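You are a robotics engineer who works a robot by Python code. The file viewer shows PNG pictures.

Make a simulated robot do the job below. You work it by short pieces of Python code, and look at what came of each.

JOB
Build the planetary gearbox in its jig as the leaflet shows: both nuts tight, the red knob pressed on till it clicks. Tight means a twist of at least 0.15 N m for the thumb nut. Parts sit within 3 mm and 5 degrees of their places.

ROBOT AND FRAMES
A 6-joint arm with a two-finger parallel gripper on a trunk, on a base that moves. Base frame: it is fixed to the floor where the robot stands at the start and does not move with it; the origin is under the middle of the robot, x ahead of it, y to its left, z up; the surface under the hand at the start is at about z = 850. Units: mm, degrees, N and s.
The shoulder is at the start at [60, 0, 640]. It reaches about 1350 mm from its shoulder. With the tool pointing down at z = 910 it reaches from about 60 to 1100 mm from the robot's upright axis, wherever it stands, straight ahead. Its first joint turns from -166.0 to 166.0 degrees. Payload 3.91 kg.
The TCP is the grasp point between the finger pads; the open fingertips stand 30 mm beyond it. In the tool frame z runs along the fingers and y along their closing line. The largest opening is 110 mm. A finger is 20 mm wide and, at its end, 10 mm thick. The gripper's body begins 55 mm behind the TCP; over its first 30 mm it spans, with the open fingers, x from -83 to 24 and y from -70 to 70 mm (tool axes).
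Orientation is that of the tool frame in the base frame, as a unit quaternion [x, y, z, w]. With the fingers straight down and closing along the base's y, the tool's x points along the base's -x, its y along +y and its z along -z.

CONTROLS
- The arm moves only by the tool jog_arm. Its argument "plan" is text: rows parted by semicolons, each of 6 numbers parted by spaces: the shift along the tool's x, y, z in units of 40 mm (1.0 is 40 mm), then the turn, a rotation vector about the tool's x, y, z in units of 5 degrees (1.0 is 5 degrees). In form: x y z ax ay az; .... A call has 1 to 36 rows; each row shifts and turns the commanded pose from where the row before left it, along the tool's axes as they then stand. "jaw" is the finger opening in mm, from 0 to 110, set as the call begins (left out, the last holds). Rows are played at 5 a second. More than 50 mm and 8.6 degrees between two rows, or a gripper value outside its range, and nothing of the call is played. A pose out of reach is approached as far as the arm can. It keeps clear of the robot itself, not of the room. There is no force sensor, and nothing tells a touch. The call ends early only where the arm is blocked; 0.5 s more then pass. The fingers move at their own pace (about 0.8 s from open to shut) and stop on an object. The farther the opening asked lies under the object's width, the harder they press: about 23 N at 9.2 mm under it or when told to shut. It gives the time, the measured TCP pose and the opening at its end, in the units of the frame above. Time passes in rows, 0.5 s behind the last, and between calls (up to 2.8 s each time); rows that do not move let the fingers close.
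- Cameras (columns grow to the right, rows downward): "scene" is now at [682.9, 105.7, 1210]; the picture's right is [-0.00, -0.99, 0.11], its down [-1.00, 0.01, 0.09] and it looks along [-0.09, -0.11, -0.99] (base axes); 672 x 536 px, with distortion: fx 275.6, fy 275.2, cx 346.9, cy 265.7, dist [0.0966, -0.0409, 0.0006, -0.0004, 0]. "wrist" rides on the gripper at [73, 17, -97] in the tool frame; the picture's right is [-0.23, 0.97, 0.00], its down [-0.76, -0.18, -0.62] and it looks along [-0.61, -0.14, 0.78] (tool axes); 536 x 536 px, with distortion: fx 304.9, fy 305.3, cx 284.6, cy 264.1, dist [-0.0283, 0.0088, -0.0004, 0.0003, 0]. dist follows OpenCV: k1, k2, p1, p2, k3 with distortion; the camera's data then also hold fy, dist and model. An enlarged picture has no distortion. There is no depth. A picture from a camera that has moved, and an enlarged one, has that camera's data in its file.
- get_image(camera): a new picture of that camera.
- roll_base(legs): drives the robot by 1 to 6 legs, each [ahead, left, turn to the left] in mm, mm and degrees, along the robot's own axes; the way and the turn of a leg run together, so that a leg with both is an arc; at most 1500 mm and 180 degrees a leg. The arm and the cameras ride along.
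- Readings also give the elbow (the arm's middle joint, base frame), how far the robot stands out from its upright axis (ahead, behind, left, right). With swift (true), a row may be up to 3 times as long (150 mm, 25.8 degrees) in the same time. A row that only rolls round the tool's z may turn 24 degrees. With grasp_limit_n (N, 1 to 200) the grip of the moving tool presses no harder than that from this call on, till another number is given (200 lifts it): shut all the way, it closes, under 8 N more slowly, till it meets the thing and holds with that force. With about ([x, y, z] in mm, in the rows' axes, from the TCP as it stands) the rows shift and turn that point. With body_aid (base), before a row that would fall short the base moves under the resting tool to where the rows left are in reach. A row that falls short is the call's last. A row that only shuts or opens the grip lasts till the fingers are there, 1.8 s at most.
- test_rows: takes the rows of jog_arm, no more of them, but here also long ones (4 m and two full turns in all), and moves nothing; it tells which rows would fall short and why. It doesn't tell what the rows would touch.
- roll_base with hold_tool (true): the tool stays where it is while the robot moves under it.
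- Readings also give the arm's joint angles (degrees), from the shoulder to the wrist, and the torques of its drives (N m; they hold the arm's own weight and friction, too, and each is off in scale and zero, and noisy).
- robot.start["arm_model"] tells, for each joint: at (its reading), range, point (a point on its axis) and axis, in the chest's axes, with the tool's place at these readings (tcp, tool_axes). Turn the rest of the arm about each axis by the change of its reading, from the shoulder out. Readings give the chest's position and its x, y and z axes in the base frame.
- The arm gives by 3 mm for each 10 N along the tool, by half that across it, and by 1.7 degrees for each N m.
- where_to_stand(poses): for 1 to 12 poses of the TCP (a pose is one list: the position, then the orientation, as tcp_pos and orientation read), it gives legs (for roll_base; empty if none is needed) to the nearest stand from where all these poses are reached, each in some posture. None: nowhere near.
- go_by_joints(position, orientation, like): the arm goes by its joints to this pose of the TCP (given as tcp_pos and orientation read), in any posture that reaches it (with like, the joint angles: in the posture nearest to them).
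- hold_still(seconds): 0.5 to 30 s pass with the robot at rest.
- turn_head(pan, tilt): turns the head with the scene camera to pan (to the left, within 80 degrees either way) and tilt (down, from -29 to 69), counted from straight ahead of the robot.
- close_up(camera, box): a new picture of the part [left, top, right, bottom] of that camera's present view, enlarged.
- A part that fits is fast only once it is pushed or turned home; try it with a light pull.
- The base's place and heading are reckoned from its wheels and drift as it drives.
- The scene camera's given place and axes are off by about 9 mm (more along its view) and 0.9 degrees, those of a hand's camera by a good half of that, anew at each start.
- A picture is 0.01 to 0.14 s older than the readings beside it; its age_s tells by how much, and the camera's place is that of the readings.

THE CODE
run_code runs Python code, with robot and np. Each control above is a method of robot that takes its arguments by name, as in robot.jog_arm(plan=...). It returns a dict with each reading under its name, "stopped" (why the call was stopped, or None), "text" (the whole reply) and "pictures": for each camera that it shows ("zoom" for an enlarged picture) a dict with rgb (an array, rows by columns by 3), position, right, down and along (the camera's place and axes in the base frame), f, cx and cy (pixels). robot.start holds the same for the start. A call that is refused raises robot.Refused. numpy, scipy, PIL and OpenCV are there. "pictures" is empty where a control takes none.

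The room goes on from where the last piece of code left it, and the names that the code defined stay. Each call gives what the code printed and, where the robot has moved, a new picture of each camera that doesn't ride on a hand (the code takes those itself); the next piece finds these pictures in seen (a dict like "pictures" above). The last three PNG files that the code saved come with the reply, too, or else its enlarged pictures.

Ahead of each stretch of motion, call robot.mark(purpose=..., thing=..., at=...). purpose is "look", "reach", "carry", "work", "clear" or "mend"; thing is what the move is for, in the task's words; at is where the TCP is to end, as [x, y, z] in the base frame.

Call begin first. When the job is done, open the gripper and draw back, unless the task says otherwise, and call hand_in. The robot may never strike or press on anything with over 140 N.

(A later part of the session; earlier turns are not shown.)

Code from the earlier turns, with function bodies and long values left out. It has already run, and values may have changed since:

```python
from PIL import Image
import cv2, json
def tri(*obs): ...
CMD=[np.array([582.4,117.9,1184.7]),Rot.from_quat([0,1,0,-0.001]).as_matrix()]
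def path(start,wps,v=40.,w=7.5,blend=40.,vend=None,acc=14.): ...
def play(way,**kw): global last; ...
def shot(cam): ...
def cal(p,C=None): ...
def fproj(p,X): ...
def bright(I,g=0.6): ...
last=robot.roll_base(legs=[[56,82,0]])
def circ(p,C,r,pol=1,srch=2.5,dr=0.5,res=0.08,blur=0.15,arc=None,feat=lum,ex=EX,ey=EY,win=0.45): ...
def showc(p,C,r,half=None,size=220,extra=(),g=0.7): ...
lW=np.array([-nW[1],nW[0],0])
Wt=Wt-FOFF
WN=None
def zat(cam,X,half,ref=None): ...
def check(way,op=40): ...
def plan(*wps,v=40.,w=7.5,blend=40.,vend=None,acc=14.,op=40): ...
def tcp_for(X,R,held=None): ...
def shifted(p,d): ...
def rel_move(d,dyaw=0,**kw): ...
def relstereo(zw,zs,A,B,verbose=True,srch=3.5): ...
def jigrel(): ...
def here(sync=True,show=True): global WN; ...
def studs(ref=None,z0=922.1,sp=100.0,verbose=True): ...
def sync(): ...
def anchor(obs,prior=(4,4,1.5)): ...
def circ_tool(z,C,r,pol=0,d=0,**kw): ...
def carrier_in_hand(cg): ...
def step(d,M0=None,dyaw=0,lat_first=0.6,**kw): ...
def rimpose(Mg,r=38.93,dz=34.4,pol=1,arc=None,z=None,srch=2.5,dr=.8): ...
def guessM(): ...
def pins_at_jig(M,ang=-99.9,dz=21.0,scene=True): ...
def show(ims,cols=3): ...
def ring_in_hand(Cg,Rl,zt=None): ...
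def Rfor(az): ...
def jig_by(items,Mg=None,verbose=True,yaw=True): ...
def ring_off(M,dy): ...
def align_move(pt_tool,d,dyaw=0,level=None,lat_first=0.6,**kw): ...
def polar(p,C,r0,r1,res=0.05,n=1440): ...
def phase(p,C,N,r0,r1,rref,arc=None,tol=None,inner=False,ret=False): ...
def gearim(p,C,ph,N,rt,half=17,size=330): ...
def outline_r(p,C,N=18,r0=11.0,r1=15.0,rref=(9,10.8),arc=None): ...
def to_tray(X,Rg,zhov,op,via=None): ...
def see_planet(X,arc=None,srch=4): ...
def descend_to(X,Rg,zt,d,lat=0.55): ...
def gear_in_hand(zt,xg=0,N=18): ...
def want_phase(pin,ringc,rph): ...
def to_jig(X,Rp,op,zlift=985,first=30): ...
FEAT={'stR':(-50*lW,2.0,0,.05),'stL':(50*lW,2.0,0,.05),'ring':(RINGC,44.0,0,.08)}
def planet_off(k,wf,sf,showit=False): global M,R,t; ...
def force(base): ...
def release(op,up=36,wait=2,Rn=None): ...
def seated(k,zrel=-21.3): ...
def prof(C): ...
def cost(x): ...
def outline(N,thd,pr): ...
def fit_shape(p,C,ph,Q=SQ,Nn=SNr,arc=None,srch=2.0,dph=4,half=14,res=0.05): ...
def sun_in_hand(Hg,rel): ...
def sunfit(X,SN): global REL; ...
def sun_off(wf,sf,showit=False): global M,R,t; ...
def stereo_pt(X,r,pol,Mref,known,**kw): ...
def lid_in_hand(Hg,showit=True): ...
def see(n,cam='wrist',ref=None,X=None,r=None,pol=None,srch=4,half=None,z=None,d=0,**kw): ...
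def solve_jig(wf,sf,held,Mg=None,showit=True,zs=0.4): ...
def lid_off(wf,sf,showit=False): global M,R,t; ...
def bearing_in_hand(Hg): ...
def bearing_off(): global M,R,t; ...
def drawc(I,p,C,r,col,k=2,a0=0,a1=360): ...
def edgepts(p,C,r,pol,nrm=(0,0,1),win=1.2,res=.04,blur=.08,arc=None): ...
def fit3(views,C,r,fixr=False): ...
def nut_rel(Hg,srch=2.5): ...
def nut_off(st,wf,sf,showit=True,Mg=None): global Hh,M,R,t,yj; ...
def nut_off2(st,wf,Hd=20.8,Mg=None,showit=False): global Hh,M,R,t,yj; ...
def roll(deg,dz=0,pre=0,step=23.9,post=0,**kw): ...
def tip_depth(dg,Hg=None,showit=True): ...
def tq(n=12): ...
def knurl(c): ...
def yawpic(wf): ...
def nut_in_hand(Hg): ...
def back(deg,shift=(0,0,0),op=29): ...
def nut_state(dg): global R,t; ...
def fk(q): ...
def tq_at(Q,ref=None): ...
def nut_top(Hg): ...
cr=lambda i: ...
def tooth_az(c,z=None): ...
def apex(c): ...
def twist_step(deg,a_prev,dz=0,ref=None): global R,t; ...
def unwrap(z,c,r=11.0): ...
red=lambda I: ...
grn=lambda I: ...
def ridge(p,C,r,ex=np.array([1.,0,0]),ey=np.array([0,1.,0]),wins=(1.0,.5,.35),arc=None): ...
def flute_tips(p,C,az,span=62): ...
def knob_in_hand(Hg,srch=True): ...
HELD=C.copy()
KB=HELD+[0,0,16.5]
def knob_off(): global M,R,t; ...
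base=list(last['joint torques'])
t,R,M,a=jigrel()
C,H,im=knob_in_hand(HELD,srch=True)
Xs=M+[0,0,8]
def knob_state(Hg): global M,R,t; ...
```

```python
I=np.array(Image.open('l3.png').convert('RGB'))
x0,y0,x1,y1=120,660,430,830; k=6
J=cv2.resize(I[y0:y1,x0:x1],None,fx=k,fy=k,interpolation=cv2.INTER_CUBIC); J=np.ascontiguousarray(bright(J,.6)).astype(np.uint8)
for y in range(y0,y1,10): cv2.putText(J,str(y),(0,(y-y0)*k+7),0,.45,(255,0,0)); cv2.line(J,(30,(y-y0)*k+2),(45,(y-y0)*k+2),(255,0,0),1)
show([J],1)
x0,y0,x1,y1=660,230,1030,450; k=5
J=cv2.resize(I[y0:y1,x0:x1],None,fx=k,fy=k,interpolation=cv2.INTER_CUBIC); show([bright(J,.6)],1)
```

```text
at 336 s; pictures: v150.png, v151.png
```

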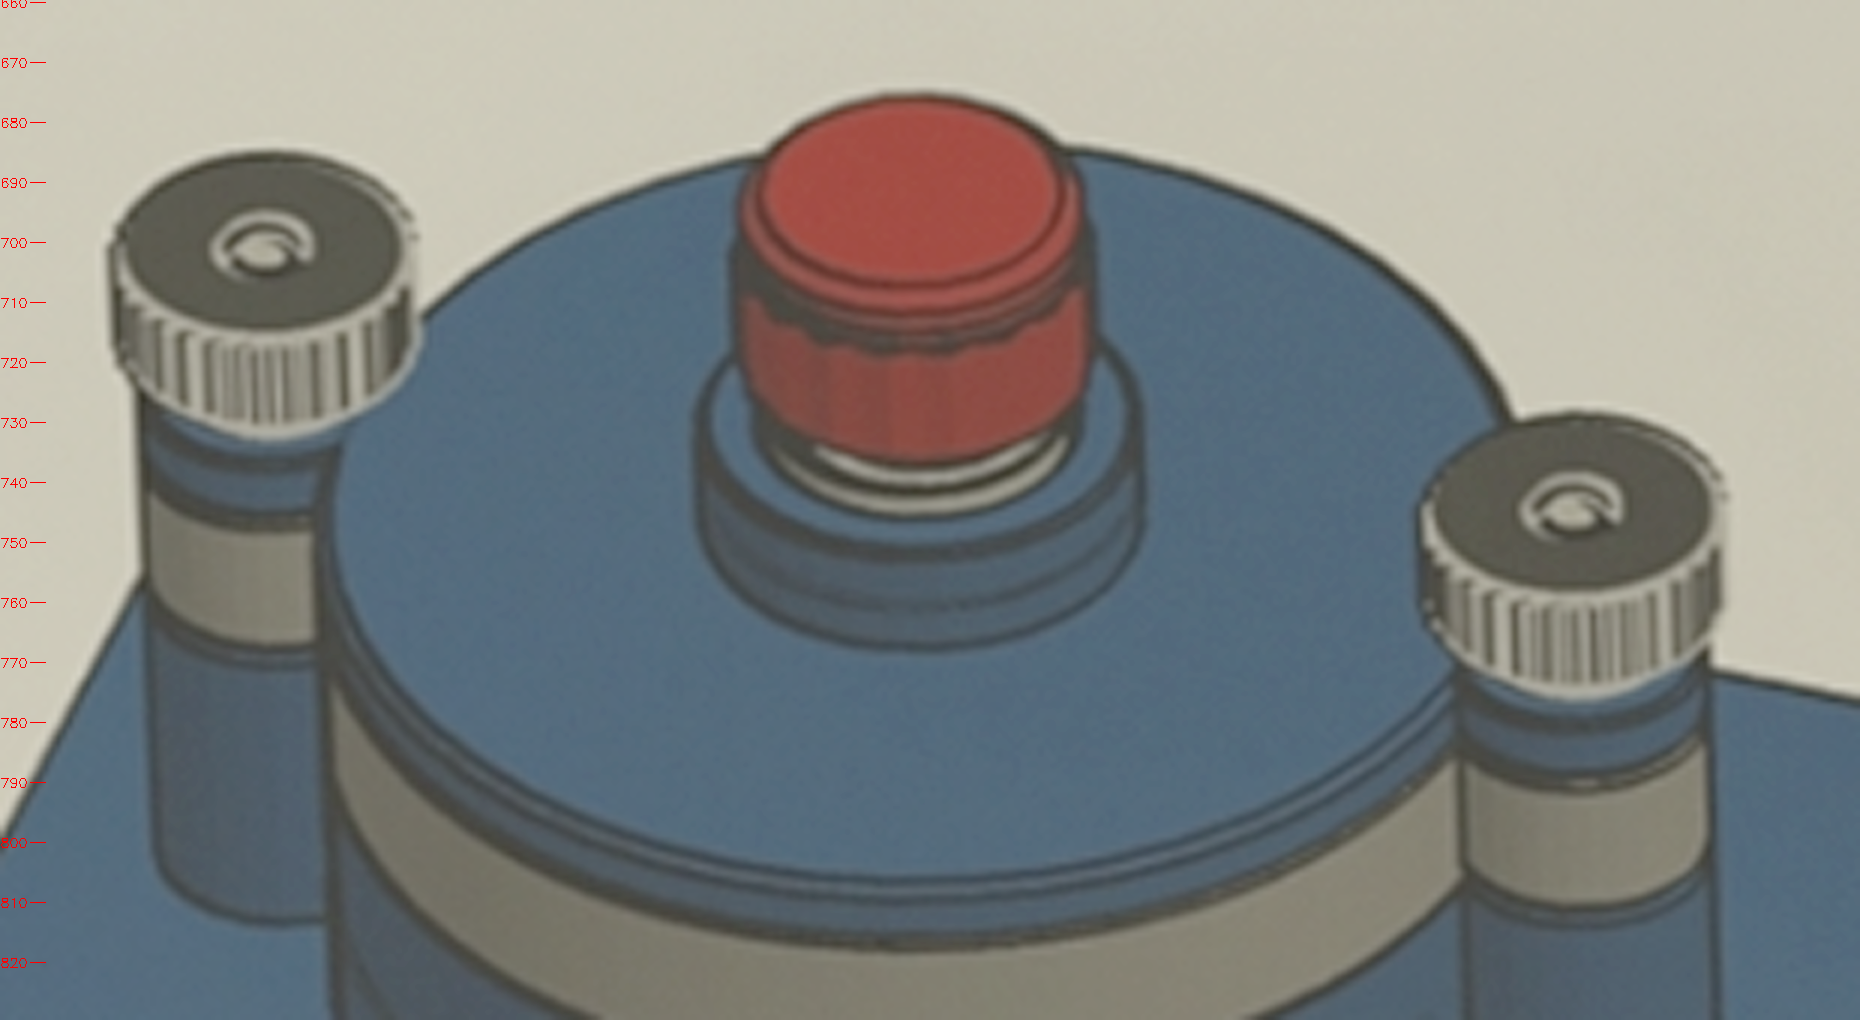

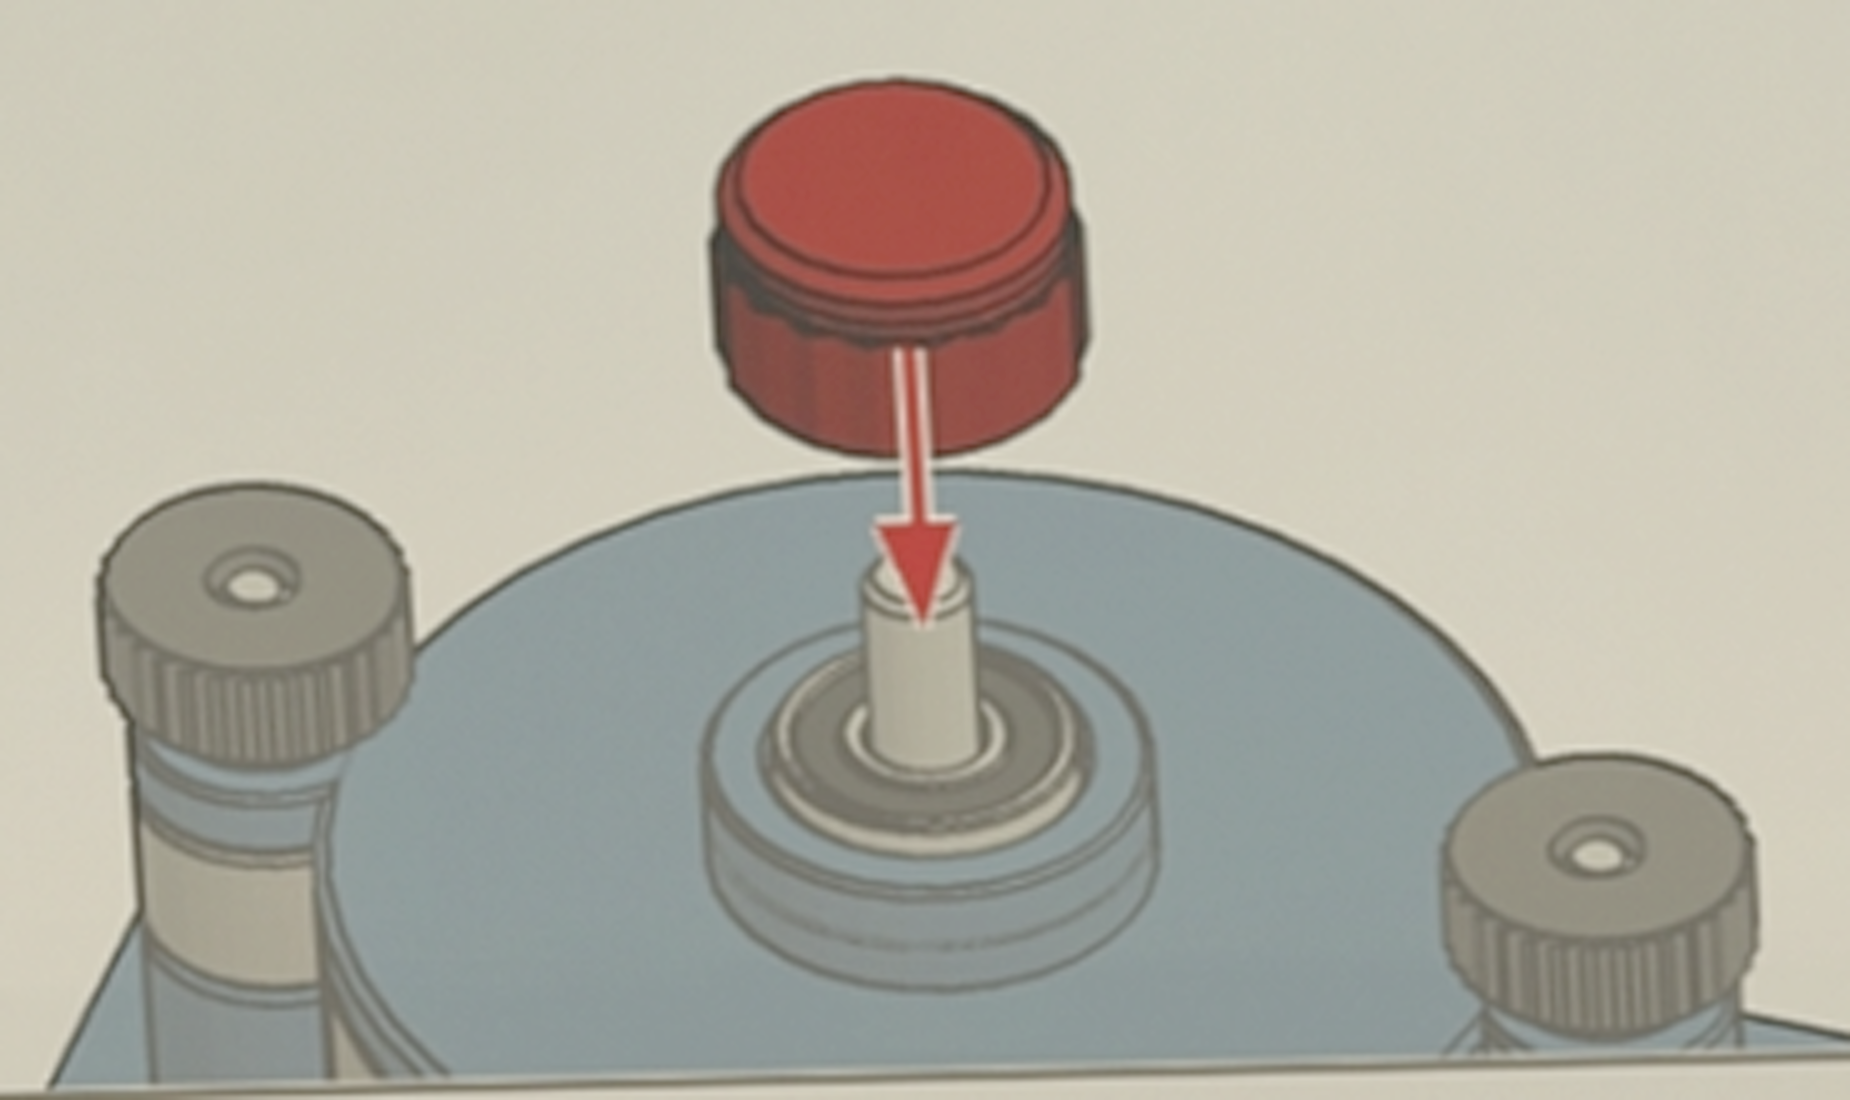

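```python
robot.mark(purpose='work',thing='try the red knob with a light pull',at=[451.5,284.6,959])
rel_move([0,0,10.5],v=4,vend=2)
force(base)
ims=knob_state(np.array([.9,-.28,17.0]))
Mq,yq,_=solve_jig(['scrNL','scrNR'],[],None,showit=False); print('studs rel jig screws',M-Mq)
show(ims,2)
```

```text
t 337.5 tcp [452.4 283.4 959.3] err [ 2.6  -0.84 -9.33] rot [-0.28  0.17  0.13] open 24.5 tq [-0.31, -5.25, 0.29, -17.81, 0.05, 0.12, -0.14]
force rad/tan/up [ 0.5 -0.8 -0.8]
tcp rel studs [ 0.86 -0.06 36.96] yaw-studs -89.93 lean [ 0.   -0.24]
knob top: at assumed depth [ 0.85 -0.29 17.  ] r 10.955 0.67 by size [ 0.88 -0.28 16.94]
knob top rel M by size [-0.05 -0.26 20.02] on the axis [-0.41 -0.1  20.63]
jig [ 0.06 -0.63  0.49] sd [0.22 0.24 0.51] yaw -0.03 scene [0. 0. 0.] dH [0. 0. 0.] maxres 0.3 []
studs rel jig screws [-0.66 -0.28  0.15]
at 338 s; pictures: scene, v152.png
```

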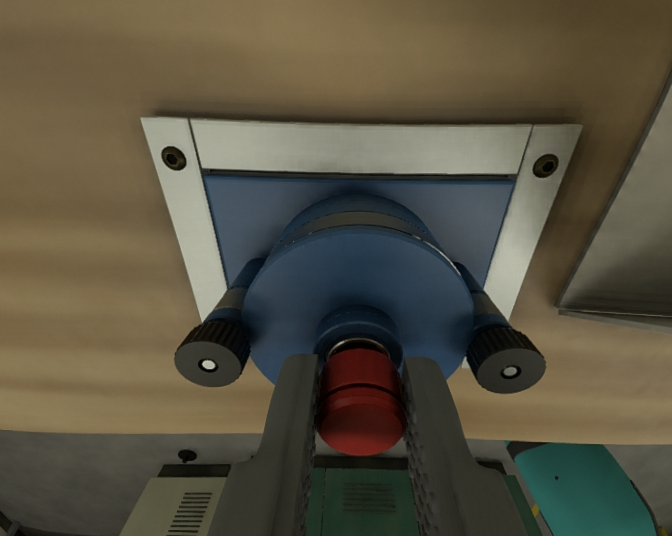

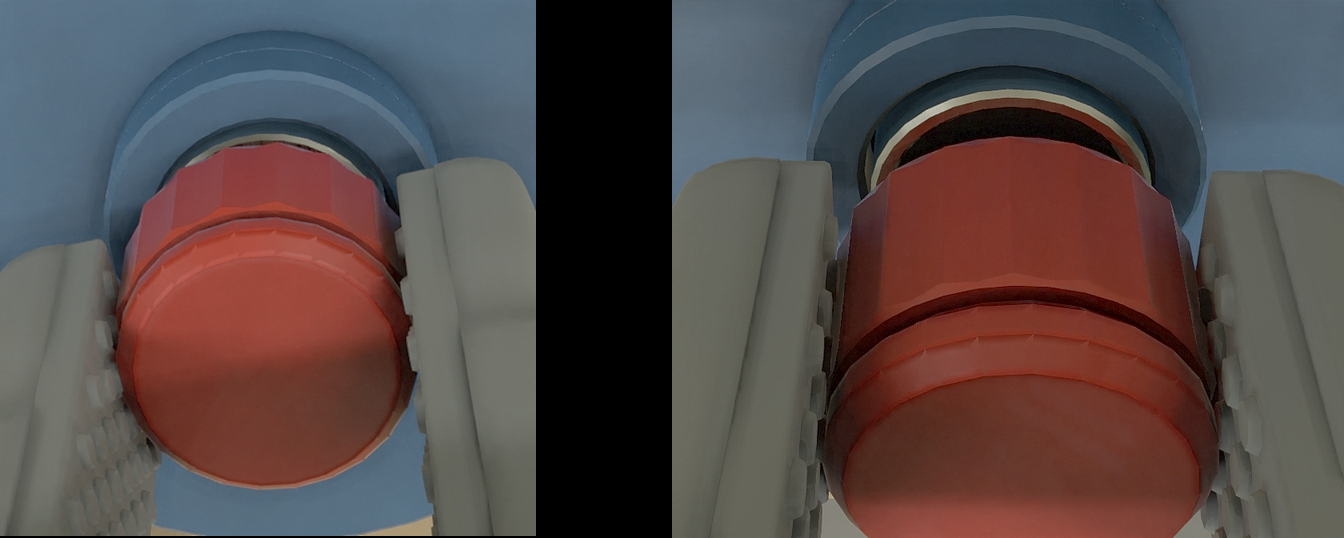

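```python
rel_move([-0.2,0.4,3.5],v=2.5,vend=2)
force(base)
ims=knob_state(np.array([.9,-.28,17.0]))
Mq,yq,_=solve_jig(['scrNL','scrNR'],[],None,showit=False); print('studs rel jig screws',M-Mq)
show(ims,2)
```

```text
t 338.1 tcp [452.1 283.9 959.5] err [ 1.91 -0.6  -4.55] rot [-0.23 -0.07  0.08] open 24.5 tq [-0.83, -8.76, 0.53, -20.58, 0.59, 0.29, -0.11]
force rad/tan/up [ 1.7 -2.9 -6.9]
tcp rel studs [ 0.79  0.46 37.43] yaw-studs -89.98 lean [ 0.03 -0.37]
knob top: at assumed depth [ 0.85 -0.29 17.  ] r 10.955 0.69 by size [ 0.88 -0.29 16.94]
knob top rel M by size [-0.12  0.22 20.49] on the axis [-0.25  0.28 20.71]
jig [-0.14 -0.74  0.24] sd [0.22 0.24 0.51] yaw -0.05 scene [0. 0. 0.] dH [0. 0. 0.] maxres 0.3 []
studs rel jig screws [-0.69 -0.2   0.13]
at 338 s; pictures: scene, v153.png
```

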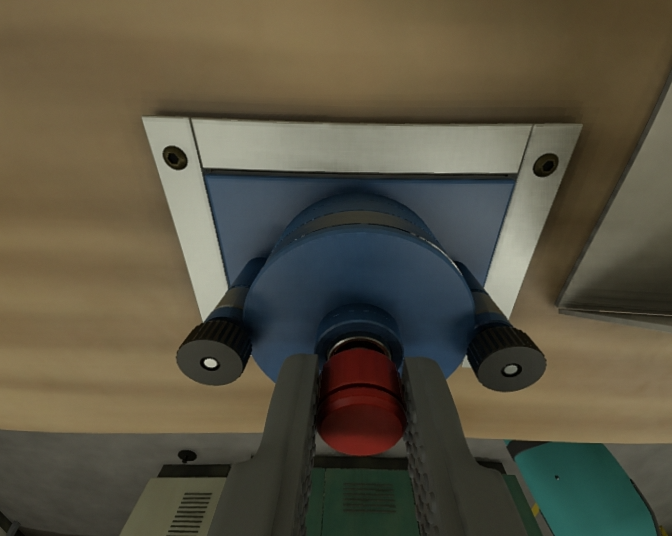

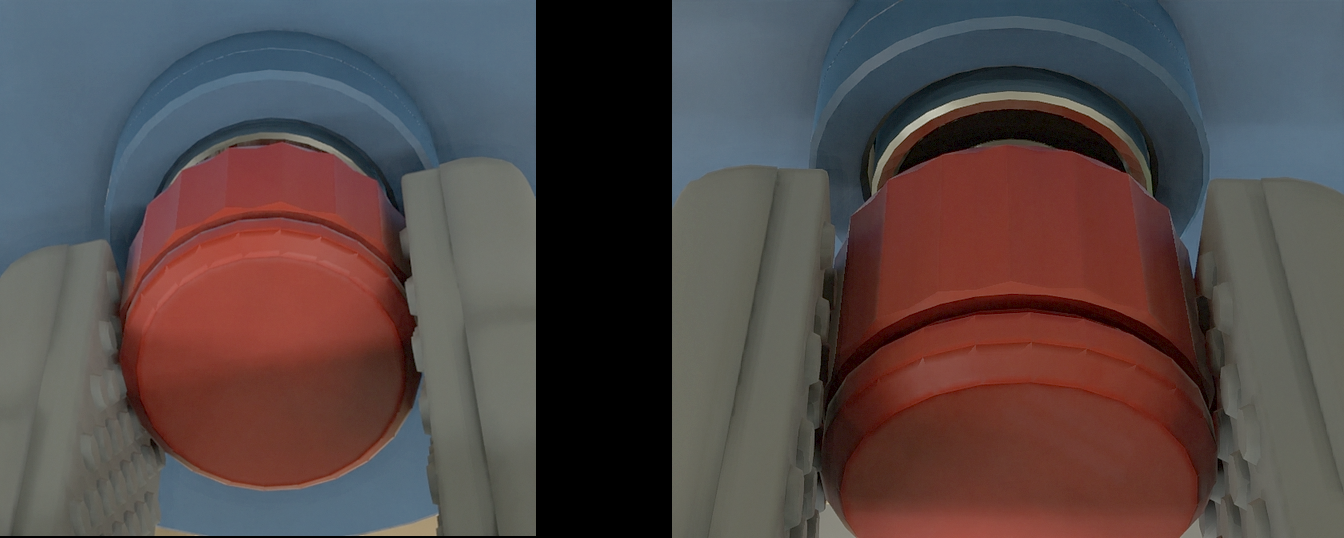

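```python
rel_move([0,0,-6.5],v=4,vend=2); force(base)
robot.mark(purpose='clear',thing='red knob',at=[451,290,1030])
p_=CMD[0].copy(); R_=CMD[1].copy()
way=[(p_,R_)]*2+path(tuple(CMD),[(p_+[0,0,35],R_),(p_+[0,0,75]+lW*6,R_)],v=30,acc=10,vend=8,blend=15); print(check(way,50))
play(way,jaw=50)
t,R,M,a=jigrel()
p=cal(zat('wrist',M+[0,0,18.3],17)); C,r,fr=ridge(p,M+[-.2,.4,18.3],10.95); O=p['position']; print('knob top rel studs',C-M,round(r,2),round(fr,2),'by size',O+(C-O)*10.95/r-M)
SN=shot('scene')
show([WN['rgb'],bright(zat('wrist',M-[0,0,12],66)['rgb'],.7),bright(zat('scene',M-[0,0,12],66,SN)['rgb'],.7),bright(zat('scene',M+[0,0,4],24,SN)['rgb'],.7)],2)
```

```text
t 339.1 tcp [450.8 283.6 958. ] err [ 0.48 -1.13  3.85] rot [ 0.11 -0.29  0.01] open 24.5 tq [-0.76, -4.66, 0.07, -16.71, 0.71, 0.94, -0.15]
force rad/tan/up [ 3.3 -3.2  0.3]
{'leaf': (73.0, (1, 'body')), 'wall': (362.1, (7, 'head')), 'forearm': (137.3, 0), 'upperarm': (115.0, 7)}
t 341.8 tcp [ 452.7  291.3 1032.8] err [1.35 0.66 3.65] rot [-0.01 -0.28  0.12] open 50.4 tq [0.01, -4.93, 0.02, -17.42, 0.01, 0.06, -0.15]
tcp rel studs [  1.52   7.16 110.53] yaw-studs -89.95 lean [ 0.22 -0.24]
knob top rel studs [-0.29  0.12 18.3 ] 10.99 0.75 by size [-0.52  0.24 18.94]
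at 342 s; pictures: scene, v154.png
```

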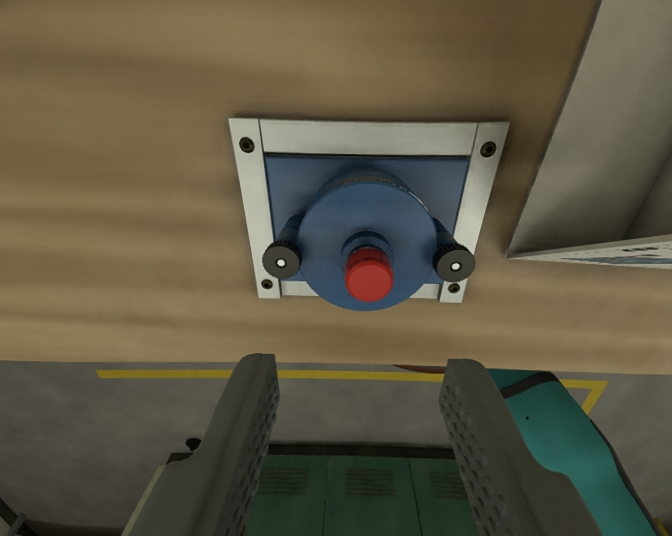

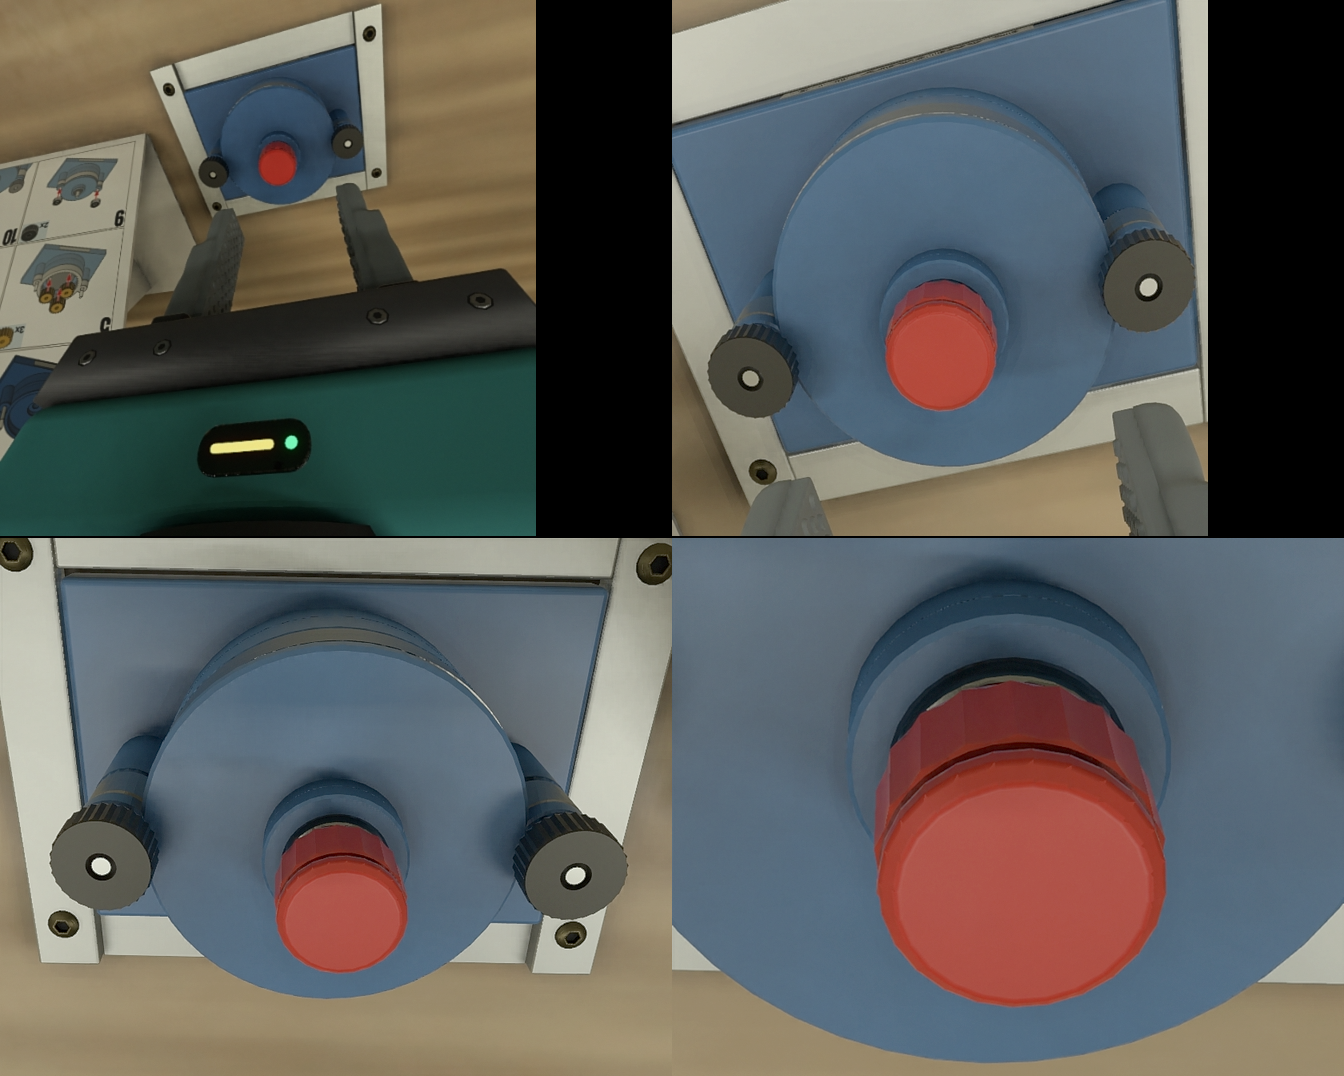

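```python
ds=anchor([see('f','scene',SN,X=M+FEAT[n][0],r=FEAT[n][1],pol=FEAT[n][2],srch=4.5,dr=.15) for n in ['stR','stL','scrFL','scrFR','scrNL','scrNR']],prior=(4,4,2))
ps=shifted(zat('scene',M+[0,0,18.3],17,SN),ds); Cs,rs,fs=ridge(ps,C,10.95)
P,e=tri((p,fproj(p,C)[0]),(ps,fproj(ps,Cs)[0])); print('knob top',P-M,e,round(rs,2),round(fs,2))
Mq,yq,_=solve_jig(['scrNL','scrNR','scrFL'],[],None,showit=False); print('studs rel jig screws',M-Mq,'yaw',yq)
print(last['opening'], last['tcp_pos'])
show([showc(p,C,r,half=15,size=400,g=.7),showc(ps,Cs,rs,half=15,size=400,g=.7)],2)
```

```text
anchor [-1.73  1.1   0.89] res [-0.22 -0.12 -0.24 -0.18  0.19 -0.04  0.03  0.12  0.19  0.06 -0.01  0.12] [('f', np.float64(2.03), 1.0), ('f', np.float64(2.03), 1.0), ('f', np.float64(4.97), 1.0), ('f', np.float64(5.0), 1.0), ('f', np.float64(5.03), 0.89), ('f', np.float64(5.07), 0.87)]
knob top [-0.38  0.21 18.58] [0.04, 0.04] 12.09 0.71
jig [-0.31  0.    0.4 ] sd [0.21 0.17 0.5 ] yaw -0.0 scene [0. 0. 0.] dH [0. 0. 0.] maxres 0.3 []
studs rel jig screws [-0.65 -0.23  0.18] yaw -0.00026799829966214946
50.4 [452.7, 291.3, 1032.8]
at 342 s; pictures: v155.png
```

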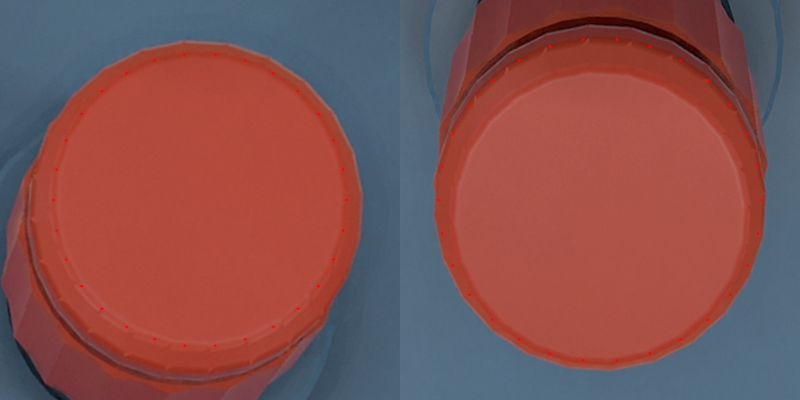

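```python
a1=circ(ps,M+[-.3,.2,18.5],10.7,-1,srch=1.5,dr=.3,feat=grn,res=.05); a2=circ(p,M+[-.3,.2,18.5],10.7,-1,srch=1.0,dr=.3,feat=grn,res=.05)
print(a1[:4],a2[:4])
P,e=tri((p,fproj(p,a2[0])[0]),(ps,fproj(ps,a1[0])[0])); print('knob top',P-M,e)
show([showc(p,a2[0],a2[1],half=15,size=400,g=.7),showc(ps,a1[0],a1[1],half=15,size=400,g=.7)],2)
```

```text
(array([446.8 , 284.47, 941.58]), np.float64(10.768817378365881), 0.05568399890103553, 0.9888888888888889) (array([447.93, 284.39, 941.58]), np.float64(10.75633483544128), 0.03923072035653359, 0.9833333333333333)
knob top [-0.86  0.32 19.63] [0.07, 0.07]
at 342 s; pictures: v156.png
```

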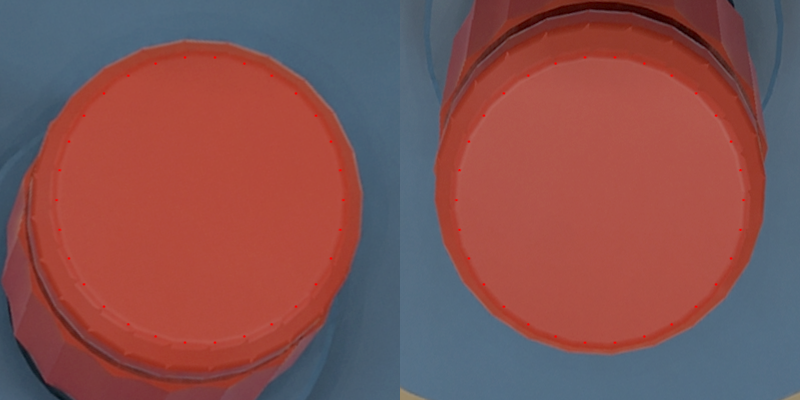

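Request:
hand_in()

```text
Handed in.
```

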